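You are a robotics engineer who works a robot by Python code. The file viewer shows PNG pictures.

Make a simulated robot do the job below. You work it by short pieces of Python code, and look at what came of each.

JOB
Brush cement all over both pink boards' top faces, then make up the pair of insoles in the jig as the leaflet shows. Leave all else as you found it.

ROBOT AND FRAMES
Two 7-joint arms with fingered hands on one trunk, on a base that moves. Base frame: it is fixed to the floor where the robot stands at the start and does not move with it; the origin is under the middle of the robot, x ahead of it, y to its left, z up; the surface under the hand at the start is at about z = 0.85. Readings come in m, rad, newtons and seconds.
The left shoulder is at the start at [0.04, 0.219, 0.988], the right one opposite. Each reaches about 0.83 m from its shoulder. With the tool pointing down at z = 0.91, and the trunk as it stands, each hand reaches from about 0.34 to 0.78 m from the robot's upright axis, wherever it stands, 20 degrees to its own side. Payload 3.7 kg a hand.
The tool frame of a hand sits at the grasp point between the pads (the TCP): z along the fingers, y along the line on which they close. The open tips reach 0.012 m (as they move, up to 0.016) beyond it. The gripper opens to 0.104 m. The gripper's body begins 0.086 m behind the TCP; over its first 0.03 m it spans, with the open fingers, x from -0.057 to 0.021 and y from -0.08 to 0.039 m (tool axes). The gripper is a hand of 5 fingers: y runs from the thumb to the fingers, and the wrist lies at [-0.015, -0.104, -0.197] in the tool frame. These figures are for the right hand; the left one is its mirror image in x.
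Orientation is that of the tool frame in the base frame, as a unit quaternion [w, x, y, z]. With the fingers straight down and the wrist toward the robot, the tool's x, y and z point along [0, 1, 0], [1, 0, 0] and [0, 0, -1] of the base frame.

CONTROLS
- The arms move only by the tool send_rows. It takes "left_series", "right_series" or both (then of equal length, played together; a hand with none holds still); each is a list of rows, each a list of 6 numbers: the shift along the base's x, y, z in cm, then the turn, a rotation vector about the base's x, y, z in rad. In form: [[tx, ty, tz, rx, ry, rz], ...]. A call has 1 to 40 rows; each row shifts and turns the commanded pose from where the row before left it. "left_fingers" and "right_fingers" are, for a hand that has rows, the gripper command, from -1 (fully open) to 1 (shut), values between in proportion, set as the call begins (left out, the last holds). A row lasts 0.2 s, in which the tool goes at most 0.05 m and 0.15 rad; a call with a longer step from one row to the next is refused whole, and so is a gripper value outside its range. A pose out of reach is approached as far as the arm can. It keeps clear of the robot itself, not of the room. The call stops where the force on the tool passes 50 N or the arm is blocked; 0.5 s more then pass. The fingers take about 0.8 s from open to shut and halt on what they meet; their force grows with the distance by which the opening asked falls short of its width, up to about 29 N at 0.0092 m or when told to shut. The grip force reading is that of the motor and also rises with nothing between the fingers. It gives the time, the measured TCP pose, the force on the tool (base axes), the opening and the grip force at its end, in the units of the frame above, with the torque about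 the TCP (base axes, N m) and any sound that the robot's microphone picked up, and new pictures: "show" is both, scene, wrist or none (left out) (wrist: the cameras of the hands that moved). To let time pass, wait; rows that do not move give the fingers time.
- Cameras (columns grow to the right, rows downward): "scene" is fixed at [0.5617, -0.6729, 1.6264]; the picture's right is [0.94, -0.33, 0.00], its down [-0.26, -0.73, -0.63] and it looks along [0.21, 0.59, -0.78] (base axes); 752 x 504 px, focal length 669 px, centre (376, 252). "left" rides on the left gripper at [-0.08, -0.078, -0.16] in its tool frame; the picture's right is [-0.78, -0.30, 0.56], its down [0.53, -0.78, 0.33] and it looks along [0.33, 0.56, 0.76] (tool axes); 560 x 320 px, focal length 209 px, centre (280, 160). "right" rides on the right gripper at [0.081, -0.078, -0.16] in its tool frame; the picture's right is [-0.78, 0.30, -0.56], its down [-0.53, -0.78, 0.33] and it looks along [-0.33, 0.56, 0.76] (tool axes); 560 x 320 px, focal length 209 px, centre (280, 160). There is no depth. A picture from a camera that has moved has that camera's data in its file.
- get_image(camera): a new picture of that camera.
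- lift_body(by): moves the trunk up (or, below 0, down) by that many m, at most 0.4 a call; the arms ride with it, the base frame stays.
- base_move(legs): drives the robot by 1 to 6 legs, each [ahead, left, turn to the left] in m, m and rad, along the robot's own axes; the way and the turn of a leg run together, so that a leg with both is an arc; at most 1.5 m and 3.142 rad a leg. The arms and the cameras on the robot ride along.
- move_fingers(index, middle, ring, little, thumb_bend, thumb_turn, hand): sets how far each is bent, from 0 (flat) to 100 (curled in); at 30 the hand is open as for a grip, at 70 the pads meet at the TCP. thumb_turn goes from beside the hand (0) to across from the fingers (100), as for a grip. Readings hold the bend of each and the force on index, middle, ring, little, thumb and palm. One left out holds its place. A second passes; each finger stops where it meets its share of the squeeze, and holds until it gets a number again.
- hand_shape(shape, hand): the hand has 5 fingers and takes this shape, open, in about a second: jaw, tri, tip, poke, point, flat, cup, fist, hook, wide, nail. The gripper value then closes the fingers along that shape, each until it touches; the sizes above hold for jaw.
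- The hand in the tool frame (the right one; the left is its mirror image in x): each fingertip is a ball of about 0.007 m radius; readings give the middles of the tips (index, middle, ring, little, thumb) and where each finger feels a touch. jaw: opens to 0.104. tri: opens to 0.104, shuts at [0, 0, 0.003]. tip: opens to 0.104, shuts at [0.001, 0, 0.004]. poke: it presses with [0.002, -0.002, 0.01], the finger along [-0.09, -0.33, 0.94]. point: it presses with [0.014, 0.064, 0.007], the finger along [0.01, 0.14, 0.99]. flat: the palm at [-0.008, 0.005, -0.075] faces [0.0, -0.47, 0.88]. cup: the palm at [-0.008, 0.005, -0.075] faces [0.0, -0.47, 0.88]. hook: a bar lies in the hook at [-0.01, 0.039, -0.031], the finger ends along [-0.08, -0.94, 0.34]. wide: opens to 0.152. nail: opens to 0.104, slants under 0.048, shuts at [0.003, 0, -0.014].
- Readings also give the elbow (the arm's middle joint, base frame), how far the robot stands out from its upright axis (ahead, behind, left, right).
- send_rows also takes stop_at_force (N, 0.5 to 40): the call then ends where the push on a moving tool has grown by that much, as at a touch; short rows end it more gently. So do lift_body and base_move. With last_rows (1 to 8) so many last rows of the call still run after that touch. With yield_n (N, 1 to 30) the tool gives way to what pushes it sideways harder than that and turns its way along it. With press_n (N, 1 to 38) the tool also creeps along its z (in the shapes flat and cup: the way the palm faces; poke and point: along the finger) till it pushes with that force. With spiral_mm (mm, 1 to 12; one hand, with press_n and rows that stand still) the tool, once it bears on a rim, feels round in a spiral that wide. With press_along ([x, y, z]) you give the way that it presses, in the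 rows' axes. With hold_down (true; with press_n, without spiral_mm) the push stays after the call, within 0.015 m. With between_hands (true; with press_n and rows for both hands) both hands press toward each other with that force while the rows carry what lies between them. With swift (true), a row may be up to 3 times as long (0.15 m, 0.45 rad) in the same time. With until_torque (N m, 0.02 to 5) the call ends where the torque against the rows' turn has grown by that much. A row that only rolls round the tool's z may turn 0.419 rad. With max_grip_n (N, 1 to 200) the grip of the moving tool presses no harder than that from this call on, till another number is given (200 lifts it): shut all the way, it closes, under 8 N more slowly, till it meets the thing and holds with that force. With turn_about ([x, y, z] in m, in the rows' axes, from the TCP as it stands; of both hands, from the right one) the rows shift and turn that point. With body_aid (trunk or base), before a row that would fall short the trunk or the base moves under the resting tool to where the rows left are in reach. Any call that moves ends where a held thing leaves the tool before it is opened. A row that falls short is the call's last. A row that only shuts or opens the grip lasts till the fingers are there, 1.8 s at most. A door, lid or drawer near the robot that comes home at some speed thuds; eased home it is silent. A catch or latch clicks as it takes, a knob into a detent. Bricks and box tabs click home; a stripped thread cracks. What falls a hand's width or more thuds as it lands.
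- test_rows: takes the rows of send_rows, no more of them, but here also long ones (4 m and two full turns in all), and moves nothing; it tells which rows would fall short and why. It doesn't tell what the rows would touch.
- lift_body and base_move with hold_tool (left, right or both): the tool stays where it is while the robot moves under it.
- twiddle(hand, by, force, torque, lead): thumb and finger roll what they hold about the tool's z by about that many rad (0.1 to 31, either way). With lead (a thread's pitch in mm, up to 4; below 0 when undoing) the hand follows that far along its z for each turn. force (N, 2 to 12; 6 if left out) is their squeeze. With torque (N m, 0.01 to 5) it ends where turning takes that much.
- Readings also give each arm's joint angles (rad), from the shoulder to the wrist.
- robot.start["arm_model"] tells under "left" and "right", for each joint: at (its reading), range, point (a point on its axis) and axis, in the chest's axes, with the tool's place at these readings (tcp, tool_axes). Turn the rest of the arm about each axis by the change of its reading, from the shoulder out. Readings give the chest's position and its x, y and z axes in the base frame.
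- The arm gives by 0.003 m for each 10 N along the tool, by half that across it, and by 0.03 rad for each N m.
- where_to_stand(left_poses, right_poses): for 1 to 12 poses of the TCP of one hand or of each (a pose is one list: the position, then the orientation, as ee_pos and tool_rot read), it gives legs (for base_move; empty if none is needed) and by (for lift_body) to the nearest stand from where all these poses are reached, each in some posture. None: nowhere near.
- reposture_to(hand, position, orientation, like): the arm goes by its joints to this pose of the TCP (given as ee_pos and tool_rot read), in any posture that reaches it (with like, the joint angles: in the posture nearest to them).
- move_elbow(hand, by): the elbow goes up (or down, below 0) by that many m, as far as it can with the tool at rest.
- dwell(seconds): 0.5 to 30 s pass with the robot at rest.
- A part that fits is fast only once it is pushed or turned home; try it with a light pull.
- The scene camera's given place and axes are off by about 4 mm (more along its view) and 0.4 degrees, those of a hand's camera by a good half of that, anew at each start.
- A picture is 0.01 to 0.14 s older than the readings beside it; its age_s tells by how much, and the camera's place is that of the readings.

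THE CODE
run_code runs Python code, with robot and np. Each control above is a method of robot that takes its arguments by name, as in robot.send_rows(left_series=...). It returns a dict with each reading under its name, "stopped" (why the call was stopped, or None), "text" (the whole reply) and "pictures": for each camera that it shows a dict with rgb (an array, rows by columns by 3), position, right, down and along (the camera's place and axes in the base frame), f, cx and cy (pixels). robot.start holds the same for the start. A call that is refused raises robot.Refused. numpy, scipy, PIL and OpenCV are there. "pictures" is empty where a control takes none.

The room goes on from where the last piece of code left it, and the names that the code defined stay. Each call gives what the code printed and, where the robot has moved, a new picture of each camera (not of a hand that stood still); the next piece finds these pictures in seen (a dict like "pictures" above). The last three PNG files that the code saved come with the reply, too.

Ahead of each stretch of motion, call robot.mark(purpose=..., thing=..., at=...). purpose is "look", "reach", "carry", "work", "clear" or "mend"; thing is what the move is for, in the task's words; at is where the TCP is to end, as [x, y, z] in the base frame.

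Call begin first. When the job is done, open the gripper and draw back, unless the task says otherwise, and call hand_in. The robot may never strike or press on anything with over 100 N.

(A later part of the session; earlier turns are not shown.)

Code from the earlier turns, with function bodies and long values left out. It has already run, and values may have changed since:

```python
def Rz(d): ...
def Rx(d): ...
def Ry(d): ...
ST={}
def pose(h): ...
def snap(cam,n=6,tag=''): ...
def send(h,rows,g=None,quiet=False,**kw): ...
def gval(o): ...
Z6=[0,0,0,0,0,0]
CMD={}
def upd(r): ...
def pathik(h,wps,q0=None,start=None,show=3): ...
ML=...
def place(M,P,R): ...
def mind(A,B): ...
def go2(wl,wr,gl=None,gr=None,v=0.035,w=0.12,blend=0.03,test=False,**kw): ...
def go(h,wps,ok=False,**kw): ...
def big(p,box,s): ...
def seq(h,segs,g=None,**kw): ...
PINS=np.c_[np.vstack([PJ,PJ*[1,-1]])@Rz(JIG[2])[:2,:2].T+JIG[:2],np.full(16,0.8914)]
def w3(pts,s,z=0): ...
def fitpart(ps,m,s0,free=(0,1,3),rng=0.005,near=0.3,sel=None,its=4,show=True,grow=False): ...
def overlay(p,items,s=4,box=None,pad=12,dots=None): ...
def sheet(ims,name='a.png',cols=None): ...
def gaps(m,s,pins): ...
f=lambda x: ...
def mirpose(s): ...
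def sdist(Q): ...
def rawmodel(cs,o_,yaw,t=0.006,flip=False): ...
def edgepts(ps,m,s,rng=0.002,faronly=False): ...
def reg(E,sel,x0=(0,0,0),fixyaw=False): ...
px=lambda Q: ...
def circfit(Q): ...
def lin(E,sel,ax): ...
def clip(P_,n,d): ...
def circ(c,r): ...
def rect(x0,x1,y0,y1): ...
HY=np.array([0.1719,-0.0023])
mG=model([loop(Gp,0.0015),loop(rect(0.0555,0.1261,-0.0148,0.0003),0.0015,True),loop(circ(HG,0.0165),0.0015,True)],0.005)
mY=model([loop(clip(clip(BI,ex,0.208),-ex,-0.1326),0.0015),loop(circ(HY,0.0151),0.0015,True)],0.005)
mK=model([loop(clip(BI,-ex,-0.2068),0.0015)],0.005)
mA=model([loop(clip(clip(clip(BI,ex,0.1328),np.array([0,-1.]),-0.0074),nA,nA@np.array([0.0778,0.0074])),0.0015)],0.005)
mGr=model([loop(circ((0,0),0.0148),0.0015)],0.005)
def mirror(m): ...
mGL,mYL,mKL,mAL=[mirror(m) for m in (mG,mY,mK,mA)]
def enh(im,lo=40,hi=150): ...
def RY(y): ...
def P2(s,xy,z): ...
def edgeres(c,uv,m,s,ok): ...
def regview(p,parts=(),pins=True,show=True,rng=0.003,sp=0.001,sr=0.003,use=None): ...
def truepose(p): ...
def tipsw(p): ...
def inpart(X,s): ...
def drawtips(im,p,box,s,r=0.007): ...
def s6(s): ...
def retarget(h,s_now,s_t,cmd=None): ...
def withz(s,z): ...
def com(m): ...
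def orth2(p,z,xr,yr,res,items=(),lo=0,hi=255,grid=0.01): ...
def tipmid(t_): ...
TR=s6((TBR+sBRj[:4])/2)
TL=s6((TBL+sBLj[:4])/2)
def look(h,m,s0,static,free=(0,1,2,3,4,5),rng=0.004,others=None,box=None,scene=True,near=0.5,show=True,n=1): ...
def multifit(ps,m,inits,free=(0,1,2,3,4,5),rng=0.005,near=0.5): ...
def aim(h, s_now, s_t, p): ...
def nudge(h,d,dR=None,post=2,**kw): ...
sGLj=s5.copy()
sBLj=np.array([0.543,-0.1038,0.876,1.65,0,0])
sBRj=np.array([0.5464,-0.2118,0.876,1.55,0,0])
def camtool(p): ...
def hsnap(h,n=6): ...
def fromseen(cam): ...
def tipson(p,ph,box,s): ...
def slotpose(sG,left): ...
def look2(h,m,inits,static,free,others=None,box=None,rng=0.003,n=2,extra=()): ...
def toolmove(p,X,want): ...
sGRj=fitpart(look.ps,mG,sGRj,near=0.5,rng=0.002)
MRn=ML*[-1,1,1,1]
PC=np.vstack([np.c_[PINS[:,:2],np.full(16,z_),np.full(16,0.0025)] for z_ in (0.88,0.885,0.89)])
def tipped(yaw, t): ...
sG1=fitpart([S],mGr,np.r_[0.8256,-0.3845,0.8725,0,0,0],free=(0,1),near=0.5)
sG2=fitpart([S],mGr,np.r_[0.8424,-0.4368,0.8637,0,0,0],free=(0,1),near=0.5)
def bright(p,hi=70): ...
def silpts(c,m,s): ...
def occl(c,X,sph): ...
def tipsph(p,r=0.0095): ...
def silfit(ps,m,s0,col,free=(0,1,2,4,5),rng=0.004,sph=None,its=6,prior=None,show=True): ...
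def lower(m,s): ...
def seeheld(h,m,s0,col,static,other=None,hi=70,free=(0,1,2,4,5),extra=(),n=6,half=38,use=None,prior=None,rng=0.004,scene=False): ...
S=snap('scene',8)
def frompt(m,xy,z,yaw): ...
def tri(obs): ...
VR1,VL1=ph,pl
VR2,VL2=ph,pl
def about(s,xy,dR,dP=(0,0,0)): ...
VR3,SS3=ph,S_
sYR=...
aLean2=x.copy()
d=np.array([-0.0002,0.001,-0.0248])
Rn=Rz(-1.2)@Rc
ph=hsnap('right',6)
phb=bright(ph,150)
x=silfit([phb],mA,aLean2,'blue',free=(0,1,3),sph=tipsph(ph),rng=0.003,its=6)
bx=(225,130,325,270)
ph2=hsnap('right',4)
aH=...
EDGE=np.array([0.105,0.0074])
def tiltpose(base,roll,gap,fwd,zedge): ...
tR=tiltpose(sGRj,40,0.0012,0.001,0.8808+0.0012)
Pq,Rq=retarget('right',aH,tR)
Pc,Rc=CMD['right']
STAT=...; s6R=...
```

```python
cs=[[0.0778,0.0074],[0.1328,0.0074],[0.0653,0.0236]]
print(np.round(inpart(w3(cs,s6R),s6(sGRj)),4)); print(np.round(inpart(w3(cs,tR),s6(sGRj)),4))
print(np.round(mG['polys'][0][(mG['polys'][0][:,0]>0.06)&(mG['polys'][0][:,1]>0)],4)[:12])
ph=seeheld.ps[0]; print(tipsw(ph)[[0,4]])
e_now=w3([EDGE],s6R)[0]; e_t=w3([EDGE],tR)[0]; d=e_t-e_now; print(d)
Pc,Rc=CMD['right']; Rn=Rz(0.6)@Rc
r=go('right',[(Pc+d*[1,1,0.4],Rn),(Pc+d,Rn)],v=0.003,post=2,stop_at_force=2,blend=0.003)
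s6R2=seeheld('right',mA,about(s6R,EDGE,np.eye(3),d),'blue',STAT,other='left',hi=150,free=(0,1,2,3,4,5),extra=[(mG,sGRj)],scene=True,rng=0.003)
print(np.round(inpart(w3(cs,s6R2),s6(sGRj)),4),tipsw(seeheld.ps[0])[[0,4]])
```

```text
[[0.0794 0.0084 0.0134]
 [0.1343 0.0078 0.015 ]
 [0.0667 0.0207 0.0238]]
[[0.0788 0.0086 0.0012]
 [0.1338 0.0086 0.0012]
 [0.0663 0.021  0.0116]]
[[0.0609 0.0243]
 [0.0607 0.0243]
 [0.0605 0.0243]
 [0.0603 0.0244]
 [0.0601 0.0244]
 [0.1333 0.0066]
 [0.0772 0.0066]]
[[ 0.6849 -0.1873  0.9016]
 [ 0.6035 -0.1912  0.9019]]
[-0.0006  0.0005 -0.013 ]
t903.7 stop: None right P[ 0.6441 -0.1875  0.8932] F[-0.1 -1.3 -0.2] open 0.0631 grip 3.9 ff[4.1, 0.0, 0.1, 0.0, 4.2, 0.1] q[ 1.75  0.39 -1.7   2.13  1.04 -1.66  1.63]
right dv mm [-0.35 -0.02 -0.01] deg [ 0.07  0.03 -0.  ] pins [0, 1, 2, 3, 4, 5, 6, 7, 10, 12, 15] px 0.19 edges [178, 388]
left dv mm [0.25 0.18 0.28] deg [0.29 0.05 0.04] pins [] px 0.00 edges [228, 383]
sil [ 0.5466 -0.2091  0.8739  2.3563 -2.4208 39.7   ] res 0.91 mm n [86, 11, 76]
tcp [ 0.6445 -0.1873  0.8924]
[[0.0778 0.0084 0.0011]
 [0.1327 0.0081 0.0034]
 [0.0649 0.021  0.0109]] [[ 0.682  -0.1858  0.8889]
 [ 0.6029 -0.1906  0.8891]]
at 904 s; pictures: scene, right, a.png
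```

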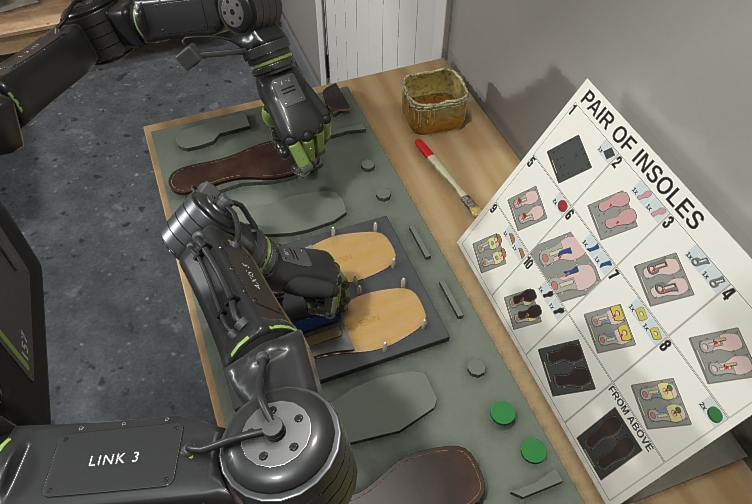

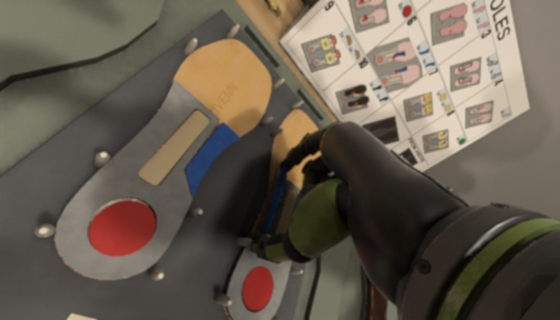

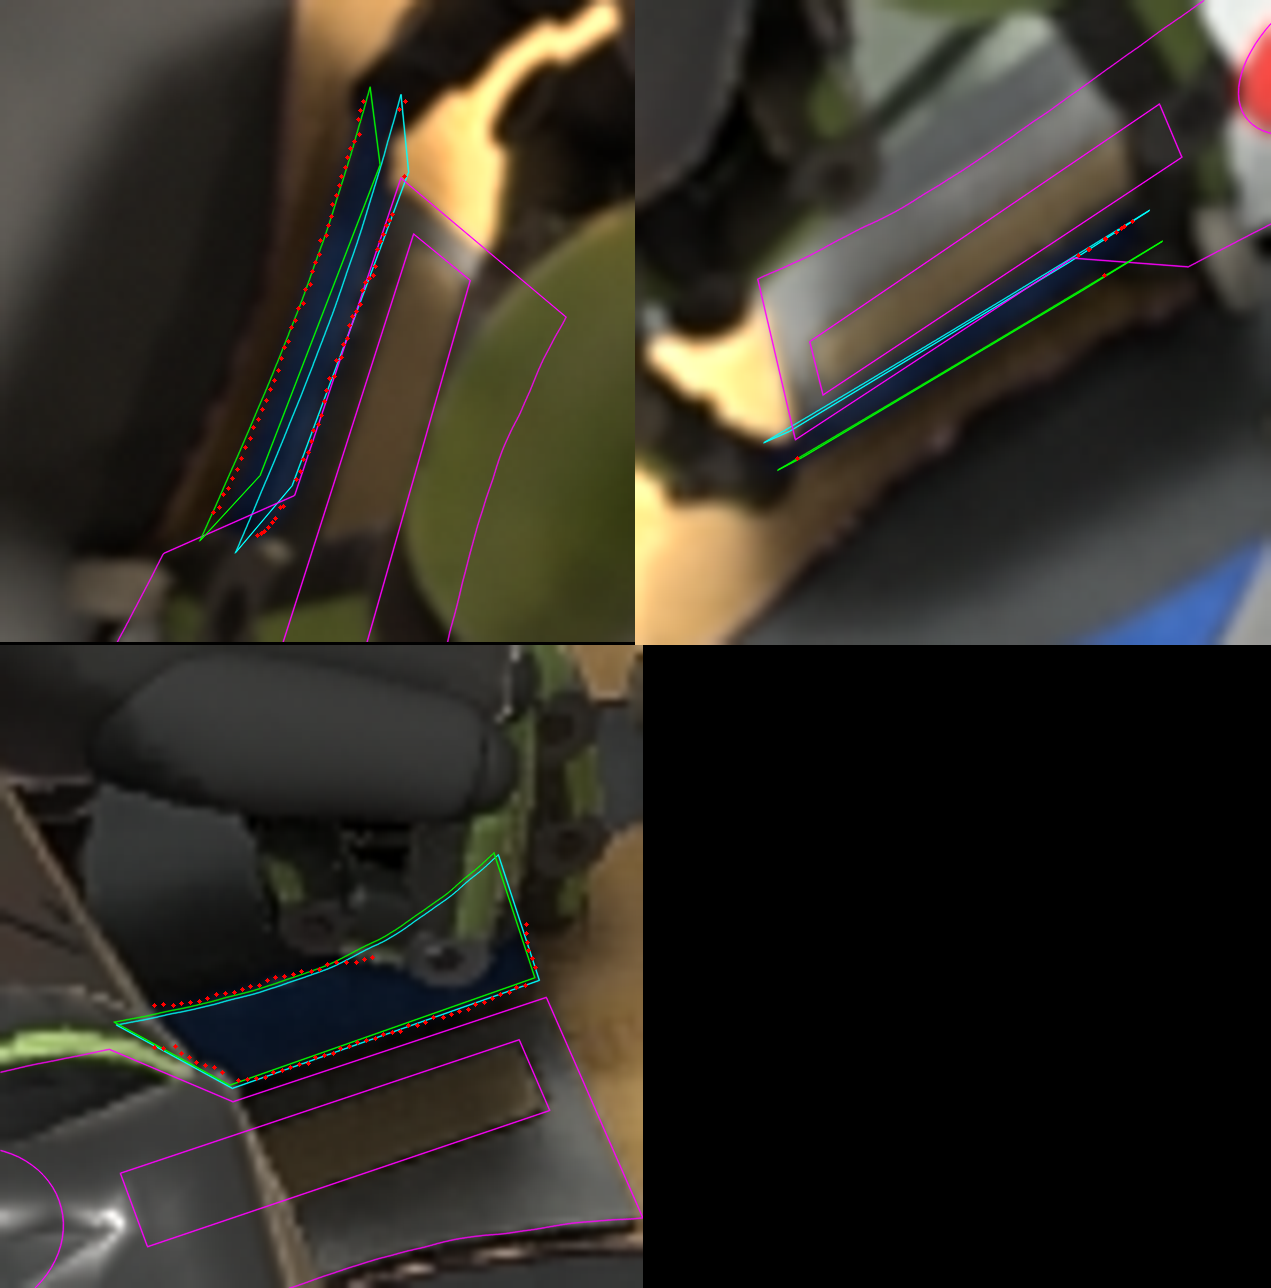

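```python
r=nudge('right',(0.001,-0.0008,-0.0016),dR=Ry(2.0),post=1,stop_at_force=2.5)
r=send('right',[Z6]*4,gval(0.074),max_grip_n=200)
s6R3=seeheld('right',mA,s6(sGRj)+[0.001,0.003,0,0,0,0],'blue',STAT,other='left',hi=120,free=(0,1,2,3,4,5),extra=[(mG,sGRj)],scene=True,rng=0.004)
print(np.round(inpart(w3(cs,s6R3),s6(sGRj)),4),tipsw(seeheld.ps[0])[[0,4]])
```

```text
asked [ 1.  -0.8 -1.6] got [ 1.4  0.  -3.1] F [-0.6, -0.8, 0.9] ff [3.9, 0.1, 0.1, 0.1, 5.8, 0.1] None
t906.4 stop: None right P[ 0.6473 -0.1868  0.8903] F[ 0.7 -0.9  0.2] open 0.0732 grip 0.0 ff[0.0, 0.1, 0.0, 0.0, 0.7, 0.0] q[ 1.74  0.39 -1.69  2.1   1.07 -1.65  1.6 ]
right dv mm [-0.41 -0.03  0.42] deg [0.16 0.14 0.08] pins [0, 1, 2, 3, 5, 6, 7, 10, 12, 15] px 0.05 edges [187, 393]
left dv mm [-0.36  0.21  0.82] deg [ 0.46 -0.17  0.27] pins [] px 0.00 edges [278, 377]
sil [ 0.5477 -0.2084  0.8852  2.8176  1.6565 -1.6849] res 0.62 mm n [105, 105, 76]
tcp [ 0.646  -0.1875  0.8895]
[[0.0791 0.0114 0.0019]
 [0.1341 0.0115 0.0003]
 [0.0666 0.0276 0.0018]] [[ 0.6901 -0.1863  0.8843]
 [ 0.5971 -0.1904  0.889 ]]
at 907 s; pictures: scene, right, a.png
```

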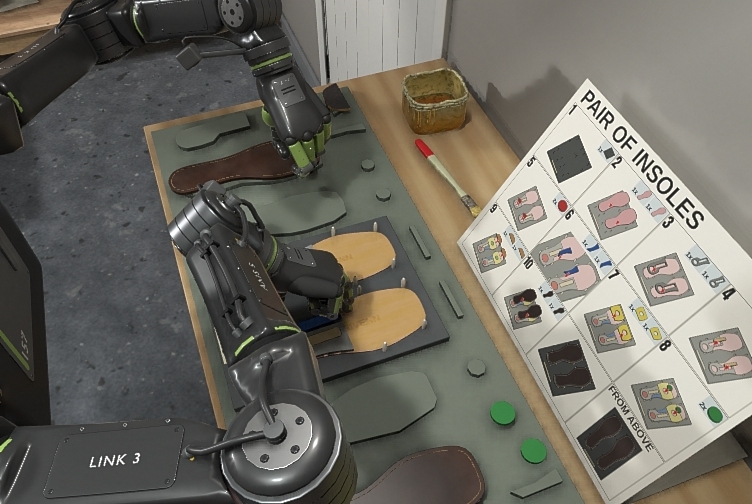

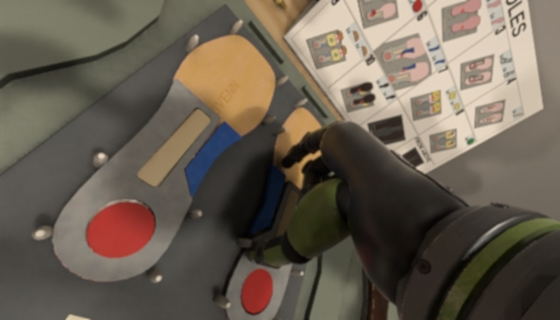

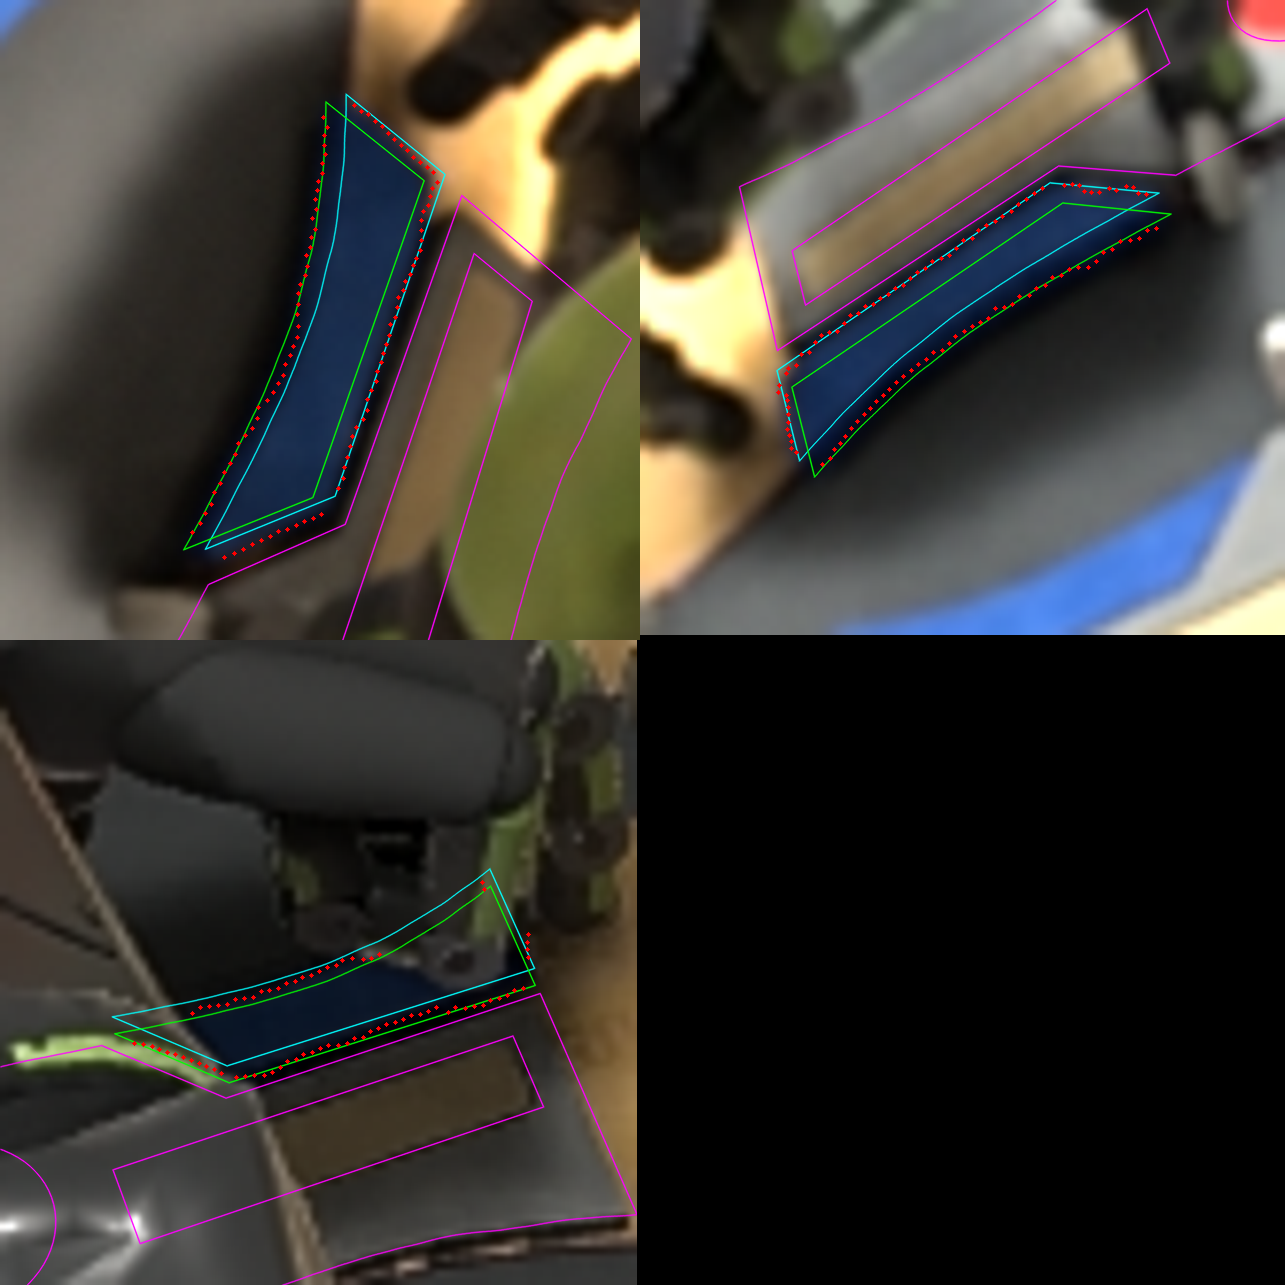

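```python
print(sBRj,sBLj,TR,TL)
ph=seeheld.ps[0]; Pt,Rt=truepose(ph); Pc,Rc=CMD['right']; off=Pc-Pt; print(off)
Rpu=RY(2.7)@Ry(-10)
ballmid=P2(sGRj,[0.101,0.0216+0.004+0.0075+0.004],0.8808)
Ppu=ballmid-Rpu@[0.001,0,0.0035]
robot.mark(purpose='work',thing='blue arch',at=list(Ppu+[-0.001,-0.009,0]))
r=go('right',[(Pc+[0,0,0.016],Rc)],v=0.008)
r=seq('right',[([(Ppu+off+[0,0.002,0.018],Rpu)],dict(v=0.008)),([(Ppu+off+[0,0,0.002],Rpu)],dict(v=0.006))],g=gval(0.004))
ph=hsnap('right',6); regview(ph,STAT); pl=hsnap('left',6); regview(pl,STAT); S_=snap('scene',6)
x=fitpart([bright(ph,120),bright(pl,120)],mA,withz(s6R3,0.8808)*[1,1,1,1,0,0],free=(0,1,3),near=0.3,rng=0.003)
print(np.round(inpart(w3(cs,x),s6(sGRj)),4)); print(np.round(inpart(tipsw(ph)[[0,4]],x),4))
sheet([drawtips(overlay(bright(ph,120),[(mA,x),(mG,sGRj)],6,(230,130,340,260)),ph,(230,130,340,260),6),overlay(bright(pl,120),[(mA,x),(mG,sGRj)],700)])
```

```text
[ 0.5464 -0.2118  0.876   1.55    0.      0.    ] [ 0.543  -0.1038  0.876   1.65    0.      0.    ] [ 0.5464 -0.212   0.881   1.6813  0.      0.    ] [ 0.5432 -0.1046  0.881   1.7888  0.      0.    ]
[-0.0004  0.0033 -0.0006]
t907.8 stop: None right P[ 0.6472 -0.1876  0.905 ] F[ 0.2  0.6 -0.4] open 0.0718 grip 0.1 ff[0.0, 0.0, 0.1, 0.1, 0.0, 0.0] q[ 1.77  0.4  -1.66  2.1   1.11 -1.67  1.58]
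t909.9 stop: None right P[ 0.6464 -0.1707  0.8865] F[ 0.6 -0.3 -0.4] open 0.0136 grip 0.0 ff[0.0, 0.1, 0.0, 0.1, 0.0, 0.0] q[ 1.74  0.33 -1.7   2.08  1.05 -1.67  1.65]
right dv mm [ 1.1   0.81 -0.73] deg [0.11 0.13 0.11] pins [0, 1, 2, 3, 4, 5, 7, 10, 12] px 0.17 edges [171, 393]
left dv mm [-0.13 -0.34 -0.58] deg [ 0.24 -0.13  0.15] pins [1, 2, 3, 4, 5, 6, 7, 8, 10, 12, 15] px 0.22 edges [252, 389]
pose [ 0.5484 -0.2071  0.8808  2.0479  0.     -0.    ] res 0.20 mm n [26, 25] 
[[0.08   0.0116 0.    ]
 [0.135  0.011  0.    ]
 [0.0677 0.028  0.    ]]
[[0.1072 0.0331 0.0007]
 [0.0763 0.0325 0.0035]]
at 910 s; pictures: scene, right, a.png
```

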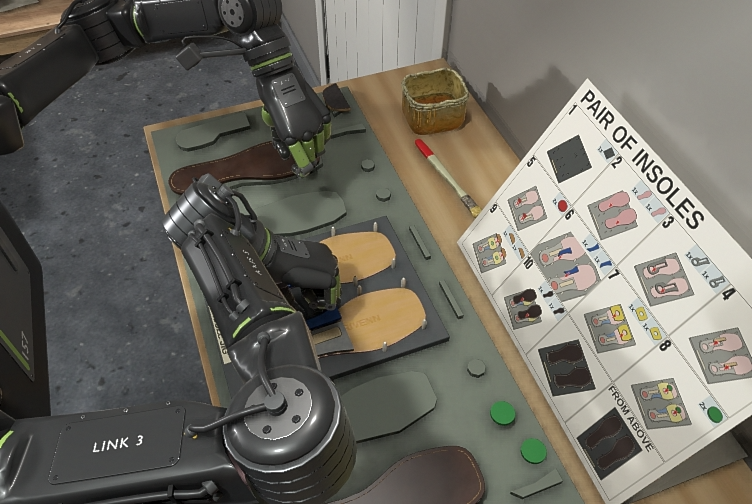

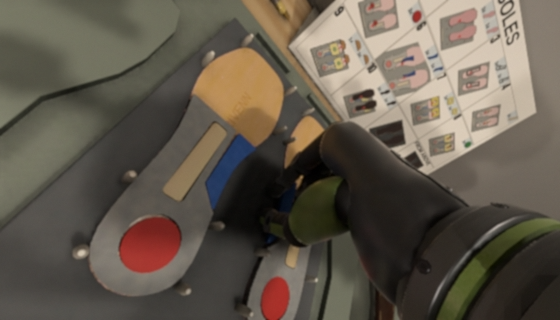

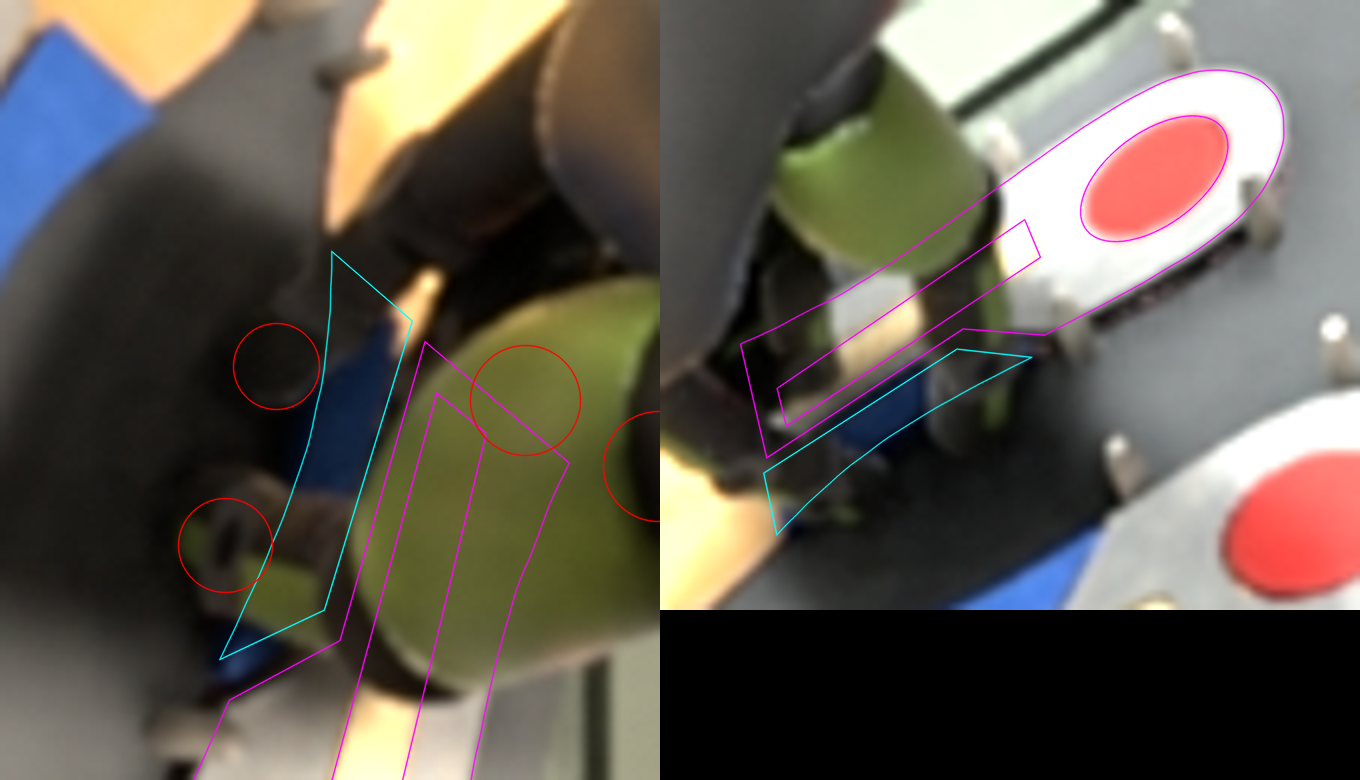

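```python
print(ST['right_opening'],ph['tips'][[0,4]],tipsw(ph)[[0,4]])
Pc,Rc=CMD['right']; Rn=Ry(-4)@Rc; u=Rz(2.5)
r=go('right',[(Pc+u@[0.002,-0.0015,-0.0012],Rn),(Pc+u@[0.0005,-0.0092,-0.0012],Rn)],v=0.002,w=0.04,post=2,stop_at_force=2,blend=0.002)
ph=hsnap('right',6); regview(ph,[(mGL,sGLj)]); pl=hsnap('left',6); regview(pl,[(mGL,sGLj)]); S_=snap('scene',6)
g_=fitpart([pl,S_,ph],mG,sGRj,free=(0,1,3),near=0.3,rng=0.003)
x=fitpart([bright(ph,120),bright(pl,120),bright(S_,120)],mA,g_,free=(0,1,3),near=0.3,rng=0.003)
print(np.round(inpart(w3(cs,x),s6(g_)),4)); print(np.round(inpart(tipsw(ph)[[0,4]],g_),4))
sheet([drawtips(overlay(bright(ph,120),[(mA,x),(mG,g_)],6,(230,130,340,260)),ph,(230,130,340,260),6),overlay(bright(pl,120),[(mA,x),(mG,g_)],700),overlay(bright(S_,120),[(mA,x),(mG,g_)],700)],cols=2)
```

```text
0.0136 [[ 0.0007  0.0087  0.0052]
 [ 0.     -0.0222  0.0026]] [[ 0.6544 -0.1702  0.8815]
 [ 0.6235 -0.1719  0.8843]]
t911.2 stop: stopped in row 3 (right hand): the force on the tool changed by as much as was asked; the commanded pose now lies on the row's line, as far along as the tool got right P[ 0.6473 -0.1711  0.8872] F[ 0.2 -0.1  1.1] open 0.0024 grip 0.0 ff[0.0, 0.1, 0.0, 0.0, 1.4, 0.0] q[ 1.74  0.33 -1.72  2.1   1.   -1.68  1.68]
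right dv mm [ 0.25  0.2  -0.87] deg [0.25 0.1  0.02] pins [0, 1, 2, 3, 4, 6, 7, 10, 12] px 0.14 edges [390]
left dv mm [ 0.13 -0.56 -0.53] deg [ 0.25 -0.13 -0.01] pins [1, 2, 3, 4, 5, 6, 7, 8, 10, 12, 15] px 0.16 edges [389]
pose [ 0.5458 -0.2118  0.8808  2.095   0.      0.    ] res 0.28 mm n [253, 225, 187] 
pose [ 0.5475 -0.2103  0.8808  1.4399  0.      0.    ] res 0.34 mm n [15, 5, 36] 
[[0.0797 0.008  0.    ]
 [0.1347 0.0073 0.    ]
 [0.0674 0.0243 0.    ]]
[[0.1118 0.0373 0.0016]
 [0.0922 0.036  0.0023]]
at 911 s; pictures: scene, right, a.png
```

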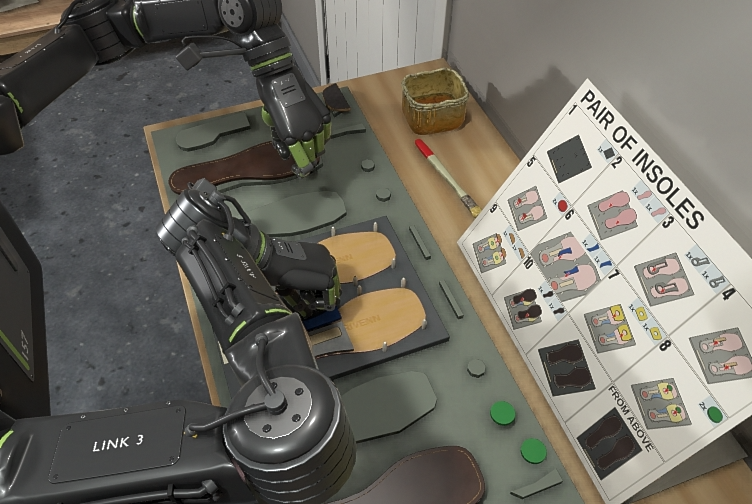

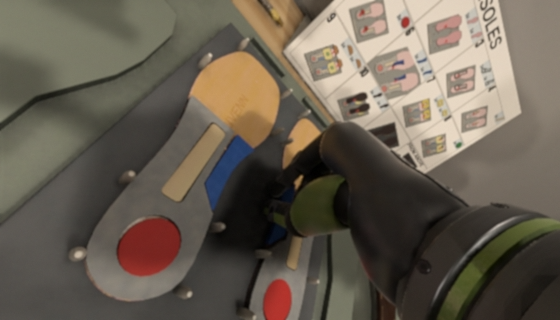

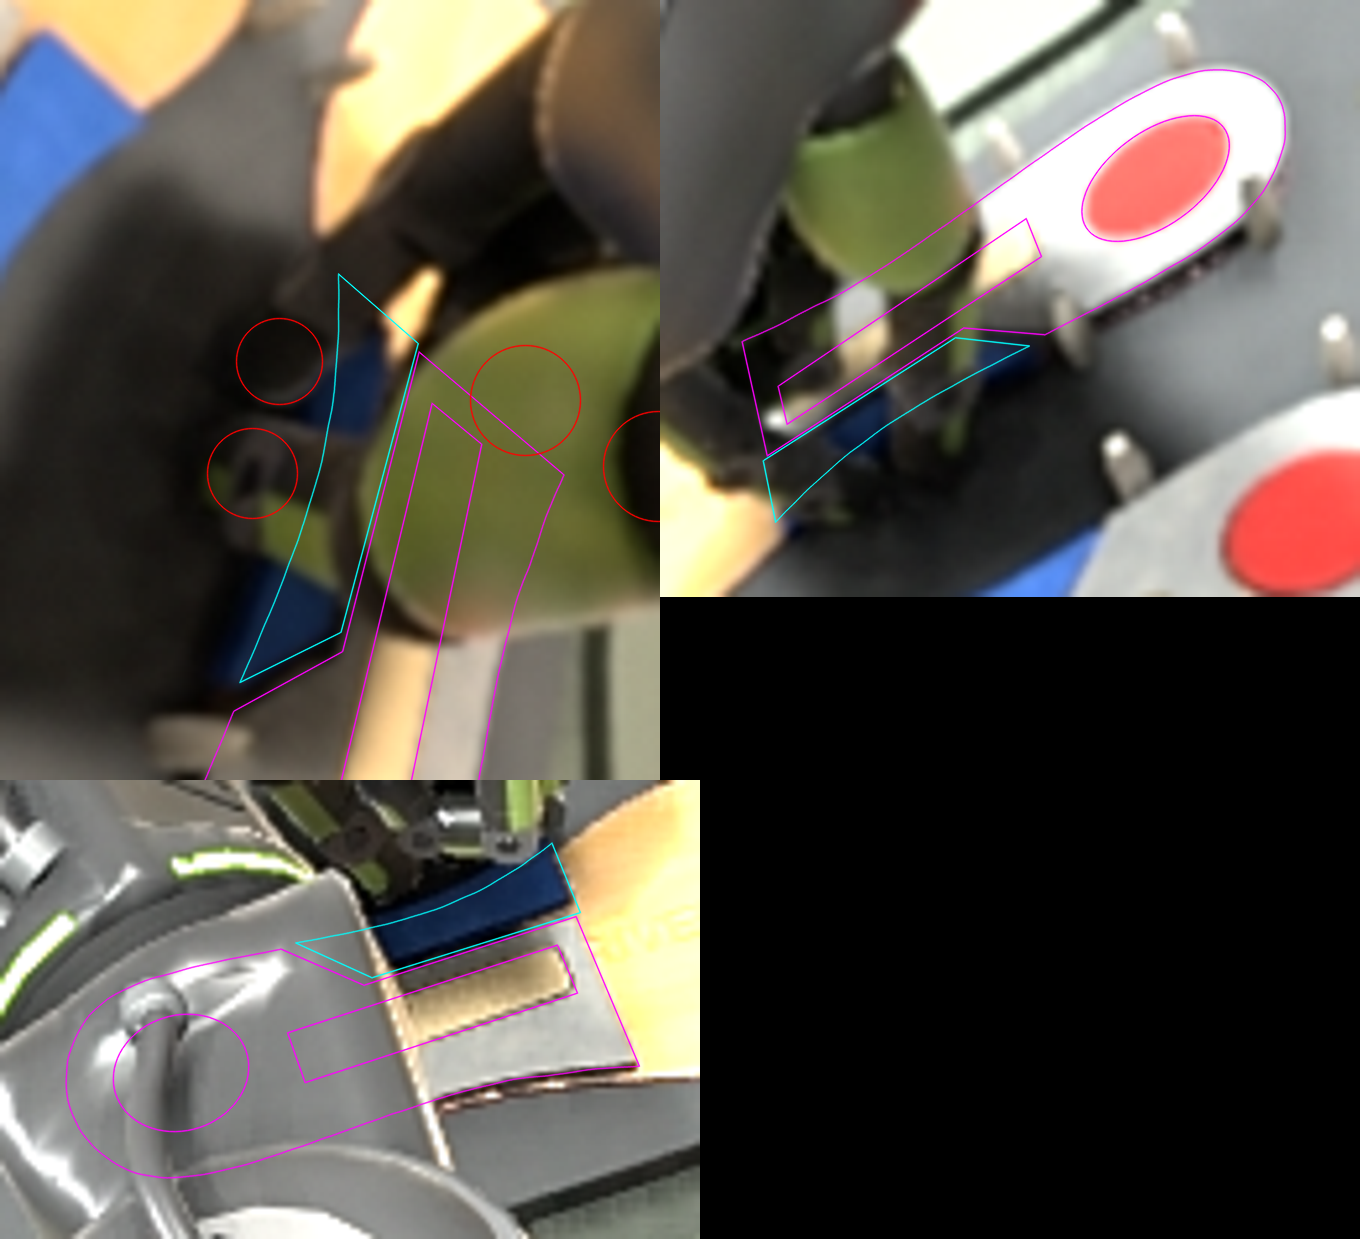

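```python
CMD['right']=None; Pc,Rc=pose('right')
r=go('right',[(Pc+u@[0,-0.001,0.001],Rc),(Pc+u@[-0.0012,-0.0085,0.001],Rc)],v=0.002,post=2,stop_at_force=2.5,blend=0.001)
ph=hsnap('right',6); regview(ph,[(mGL,sGLj)]); pl=hsnap('left',6); regview(pl,[(mGL,sGLj)]); S_=snap('scene',6)
g_=fitpart([pl,S_,ph],mG,sGRj,free=(0,1,3),near=0.3,rng=0.003)
x=fitpart([bright(ph,120),bright(pl,120),bright(S_,120)],mA,g_,free=(0,1,3),near=0.3,rng=0.003)
print(np.round(inpart(w3(cs,x),s6(g_)),4)); print(np.round(inpart(tipsw(ph)[[0,4]],g_),4))
sheet([drawtips(overlay(bright(ph,120),[(mA,x),(mG,g_)],6,(230,130,340,260)),ph,(230,130,340,260),6),overlay(bright(pl,120),[(mA,x),(mG,g_)],700),overlay(bright(S_,120),[(mA,x),(mG,g_)],700)],cols=2)
```

```text
t913.3 stop: None right P[ 0.6453 -0.1794  0.888 ] F[ 0.1  0.  -0.6] open 0.0036 grip 0.1 ff[0.0, 0.1, 0.0, 0.0, 0.0, 0.1] q[ 1.74  0.35 -1.72  2.13  0.99 -1.69  1.68]
right dv mm [-0.37 -0.48 -0.81] deg [0.15 0.11 0.05] pins [0, 1, 2, 3, 4, 5, 6, 7, 10, 12] px 0.17 edges [394]
left dv mm [ 0.29 -0.63 -0.55] deg [ 0.26 -0.07 -0.06] pins [1, 2, 3, 4, 5, 6, 7, 8, 9, 10, 12, 15] px 0.16 edges [386]
pose [ 0.5458 -0.2117  0.8808  1.9149  0.      0.    ] res 0.29 mm n [241, 253, 192] 
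pose [ 0.5438 -0.2122  0.8808  1.7105  0.      0.    ] res 0.10 mm n [25, 12, 50] 
[[0.0758 0.0067 0.    ]
 [0.1308 0.0065 0.    ]
 [0.0634 0.0229 0.    ]]
[[0.1101 0.0292 0.0028]
 [0.0906 0.0278 0.0033]]
at 913 s; pictures: scene, right, a.png
```

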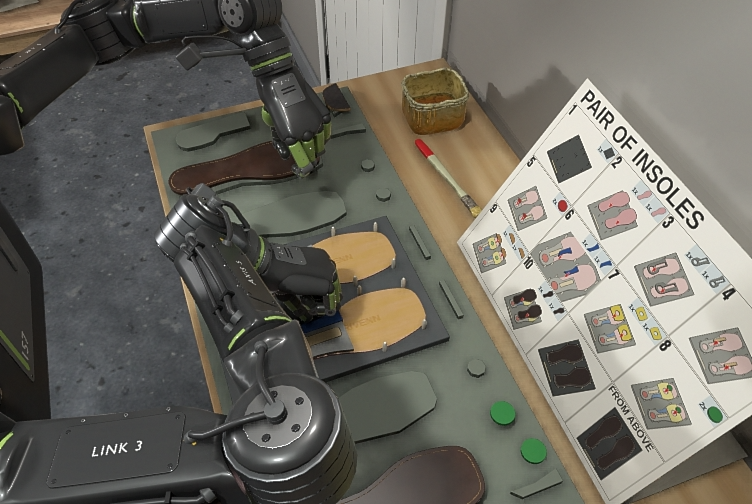

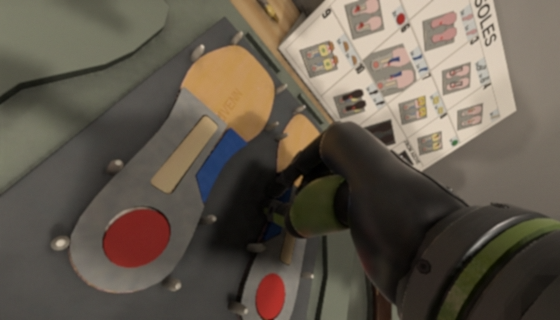

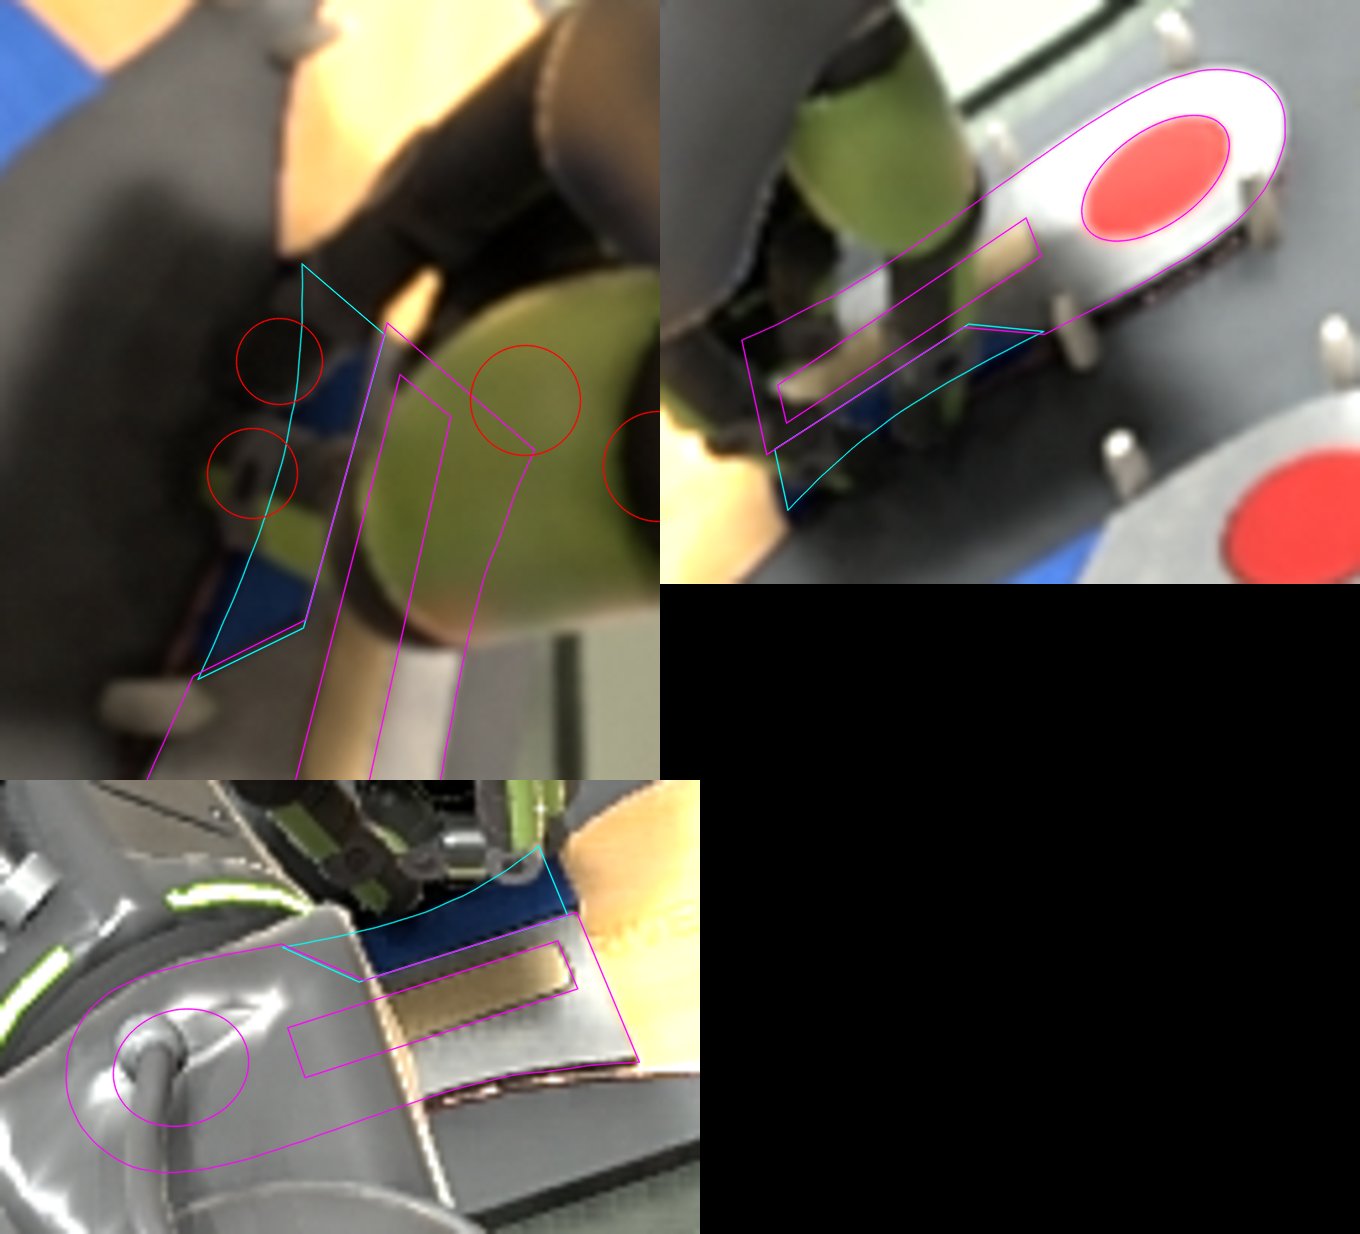

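```python
sGRj=s6(g_).copy(); sARj=x.copy(); STAT=[(mG,sGRj),(mGL,sGLj)]
print(com(mY),HY)
HYL=np.array(HY)*[1,-1]
def fromhole(h,xy,z,yaw): return np.r_[np.array(xy)-Rz(yaw)[:2,:2]@np.array(h),z,yaw,0,0]
mY['col']=None; mYL['col']=None
sYL=multifit([VL1,VL2,S],mYL,[fromhole(HYL,(0.722+dx,0.246+dy),0.8725,yw) for dx in(-0.003,0.003) for dy in (-0.003,0.003) for yw in (-4,0,4)],free=(0,1,3),rng=0.006,near=0.2)
sYL=fitpart([VL1,VL2,S],mYL,sYL,free=(0,1,2,3),near=0.2,grow=True); sYR=fitpart([VR1,VR2,VR3],mY,sYR,free=(0,1,2,3),near=0.2,grow=True)
sheet([overlay(VL1,[(mYL,sYL)],600),overlay(S,[(mYL,sYL)],600)])
GY=np.array([0.1975,-0.0023]); GYL=GY*[1,-1]
wYR=np.array([0.003,-0.0015,-0.0102]); wYL=wYR*[-1,1,1]
for t in (0,6,10,15):
  for yw in (0,):
    R=RY(1.7+yw)@Ry(-t); P=w3([GY],withz(TR,0.8808))[0]-R@wYR
    R2=RY(1.7-yw)@Ry(t); P2_=w3([GYL],withz(TL,0.8808))[0]-R2@wYL
    print(t,yw,'R %.4f L %.4f'%(mind(place(MRn,P,R),PC),mind(place(ML,P2_,R2),PC)),R@[0,0,1],R2@[0,0,1])
print(gaps(mY,s6(TR),PINS[[9,13]]),gaps(mYL,s6(TL),PINS[[1,5]]),gaps(mK,s6(TR),PINS[[8,12]]),gaps(mKL,s6(TL),PINS[[0,4]]))
```

```text
(array([ 0.1708, -0.0026]), 55.112939763462734) [ 0.1719 -0.0023]
score 380 [0.5505 0.2396 0.8725 1.3333 0.     0.    ]
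pose [0.5514 0.2375 0.8725 1.7342 0.     0.    ] res 0.24 mm n [192, 194, 154] grow -1.00
pose [ 0.577  -0.5486  0.8736  1.7074  0.      0.    ] res 0.26 mm n [247, 213, 248] grow -0.71
0 0 R -0.0011 L -0.0012 [ 0.  0. -1.] [ 0.  0. -1.]
6 0 R 0.0012 L 0.0012 [ 0.0031 -0.1045 -0.9945] [-0.0031  0.1045 -0.9945]
10 0 R 0.0030 L 0.0030 [ 0.0052 -0.1736 -0.9848] [-0.0052  0.1736 -0.9848]
15 0 R 0.0055 L 0.0055 [ 0.0077 -0.2587 -0.9659] [-0.0077  0.2587 -0.9659]
[0.0035 0.004 ] [0.0036 0.004 ] [0.0036 0.0042] [0.0036 0.0042]
at 913 s; pictures: a.png
```

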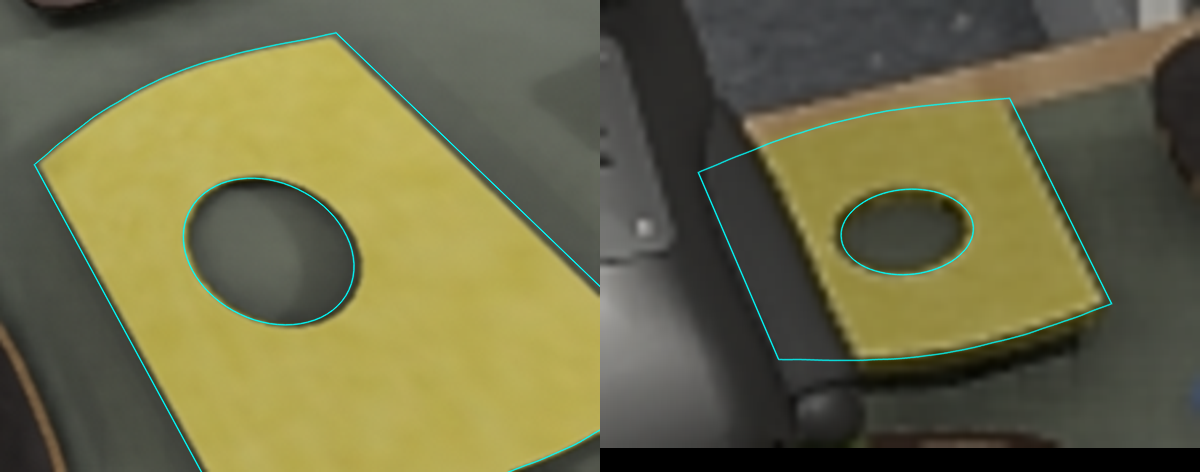

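```python
def shrink(m,d):
    q=dict(m); q['p']=m['p']-d*m['n']; pls=[]
    for pl in m['polys']:
        D=np.linalg.norm(pl[:,None]-m['p'][None],axis=2); W=np.exp(-(D/0.0012)**2)+1e-12*(D==D.min(1,keepdims=True)); n=W@m['n']; n/=np.linalg.norm(n,axis=1,keepdims=True)+1e-30; pls.append(pl-d*n)
    q['polys']=pls; return q
mY0,mYL0=mY,mYL; mY=shrink(mY0,0.0007); mYL=mirror(mY)
sYR=withz(sYR,0.8725)
RpR=RY(sYR[3])@Ry(-12); RpL=RY(sYL[3])@Ry(12)
PpR=w3([GY],sYR)[0]-RpR@wYR; PpL=w3([GYL],sYL)[0]-RpL@wYL; print(PpR,PpL)
Pc,Rc=CMD['right']
wr=[(Pc+[0,0.002,0.004],Rc),(Pc+[0,0.002,0.035],Rc),(PpR+[-0.02,0.06,0.075],RpR),(PpR+[0,0,0.055],RpR)]
wl=[(PpL+[-0.01,-0.04,0.075],RpL),(PpL+[0,0,0.045],RpL)]
print(pathik('right',wr+[(PpR,RpR)],show=0)[2],pathik('left',wl+[(PpL,RpL)],show=0)[2])
robot.mark(purpose='reach',thing='yellow pads',at=list(PpR))
go2(wl,wr,gl=gval(0.027),blend=0.015)
r=upd(robot.hand_shape(shape='nail',hand='right'))
go2([(PpL+[0,0,0.016],RpL)],[(PpR+[0,0,0.016],RpR)],gr=gval(0.027),v=0.008)
ph=hsnap('right',4); pl=hsnap('left',4); S=snap('scene',6)
regview(ph,[(mY,sYR)],pins=False); regview(pl,[(mYL,sYL)],pins=False)
print(toolmove(ph,w3([GY],sYR)[0],wYR),toolmove(pl,w3([GYL],sYL)[0],wYL),ph['tips'][[0,4]],pl['tips'][[0,4]])
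bxR=(165,110,345,290); bxL=(215,110,395,290)
sheet([drawtips(overlay(pl,[(mYL,sYL)],4,bxL),pl,bxL,4),drawtips(overlay(ph,[(mY,sYR)],4,bxR),ph,bxR,4)])
```

```text
[ 0.7761 -0.55    0.8631] [0.7501 0.2509 0.8631]
(np.float64(5.064598815525757e-16), np.float64(0.3603896542812297)) (np.float64(3.4827251030106643e-16), np.float64(0.6014506759039377))
t917.2 stop: None
left P[0.7489 0.2515 0.9077] F[-0.2  0.3  0.2] open 0.0278 grip 0.1 ff[0.0, 0.0, 0.0, 0.1, 0.1, 0.1] q[ 1.35  1.19 -1.19  1.79  1.02 -1.31  0.55]
right P[ 0.7752 -0.5503  0.914 ] F[-0.6  0.7  0.4] open 0.0037 grip 0.2 ff[0.1, 0.1, 0.0, 0.0, 0.0, 0.1] q[ 1.77  1.19 -1.71  1.69  1.15 -1.12  0.51]
t920.9 stop: None
left P[0.7494 0.251  0.8796] F[0.6 0.2 0. ] open 0.0278 grip 0.0 ff[0.0, 0.1, 0.0, 0.1, 0.0, 0.1] q[ 1.28  1.2  -1.21  1.79  0.97 -1.24  0.58]
right P[ 0.7762 -0.5506  0.8769] F[ 0.4 -1.  -0.3] open 0.0275 grip 0.0 ff[0.0, 0.0, 0.0, 0.0, 0.2, 0.0] q[ 1.7   1.19 -1.75  1.69  1.09 -1.03  0.56]
right dv mm [-0.46  0.45 -0.5 ] deg [ 0.13 -0.03  0.01] pins [] px 0.00 edges [183]
left dv mm [ 0.52  0.1  -1.12] deg [-0.09 -0.    0.01] pins [] px 0.00 edges [196]
[ 0.0009  0.0004 -0.0143] [-0.      0.0007 -0.0161] [[ 0.0017  0.0198 -0.0141]
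 [ 0.0019 -0.0222 -0.0151]] [[-0.0016  0.0209 -0.0138]
 [-0.0017 -0.0227 -0.0149]]
at 921 s; pictures: scene, right, left, a.png
```

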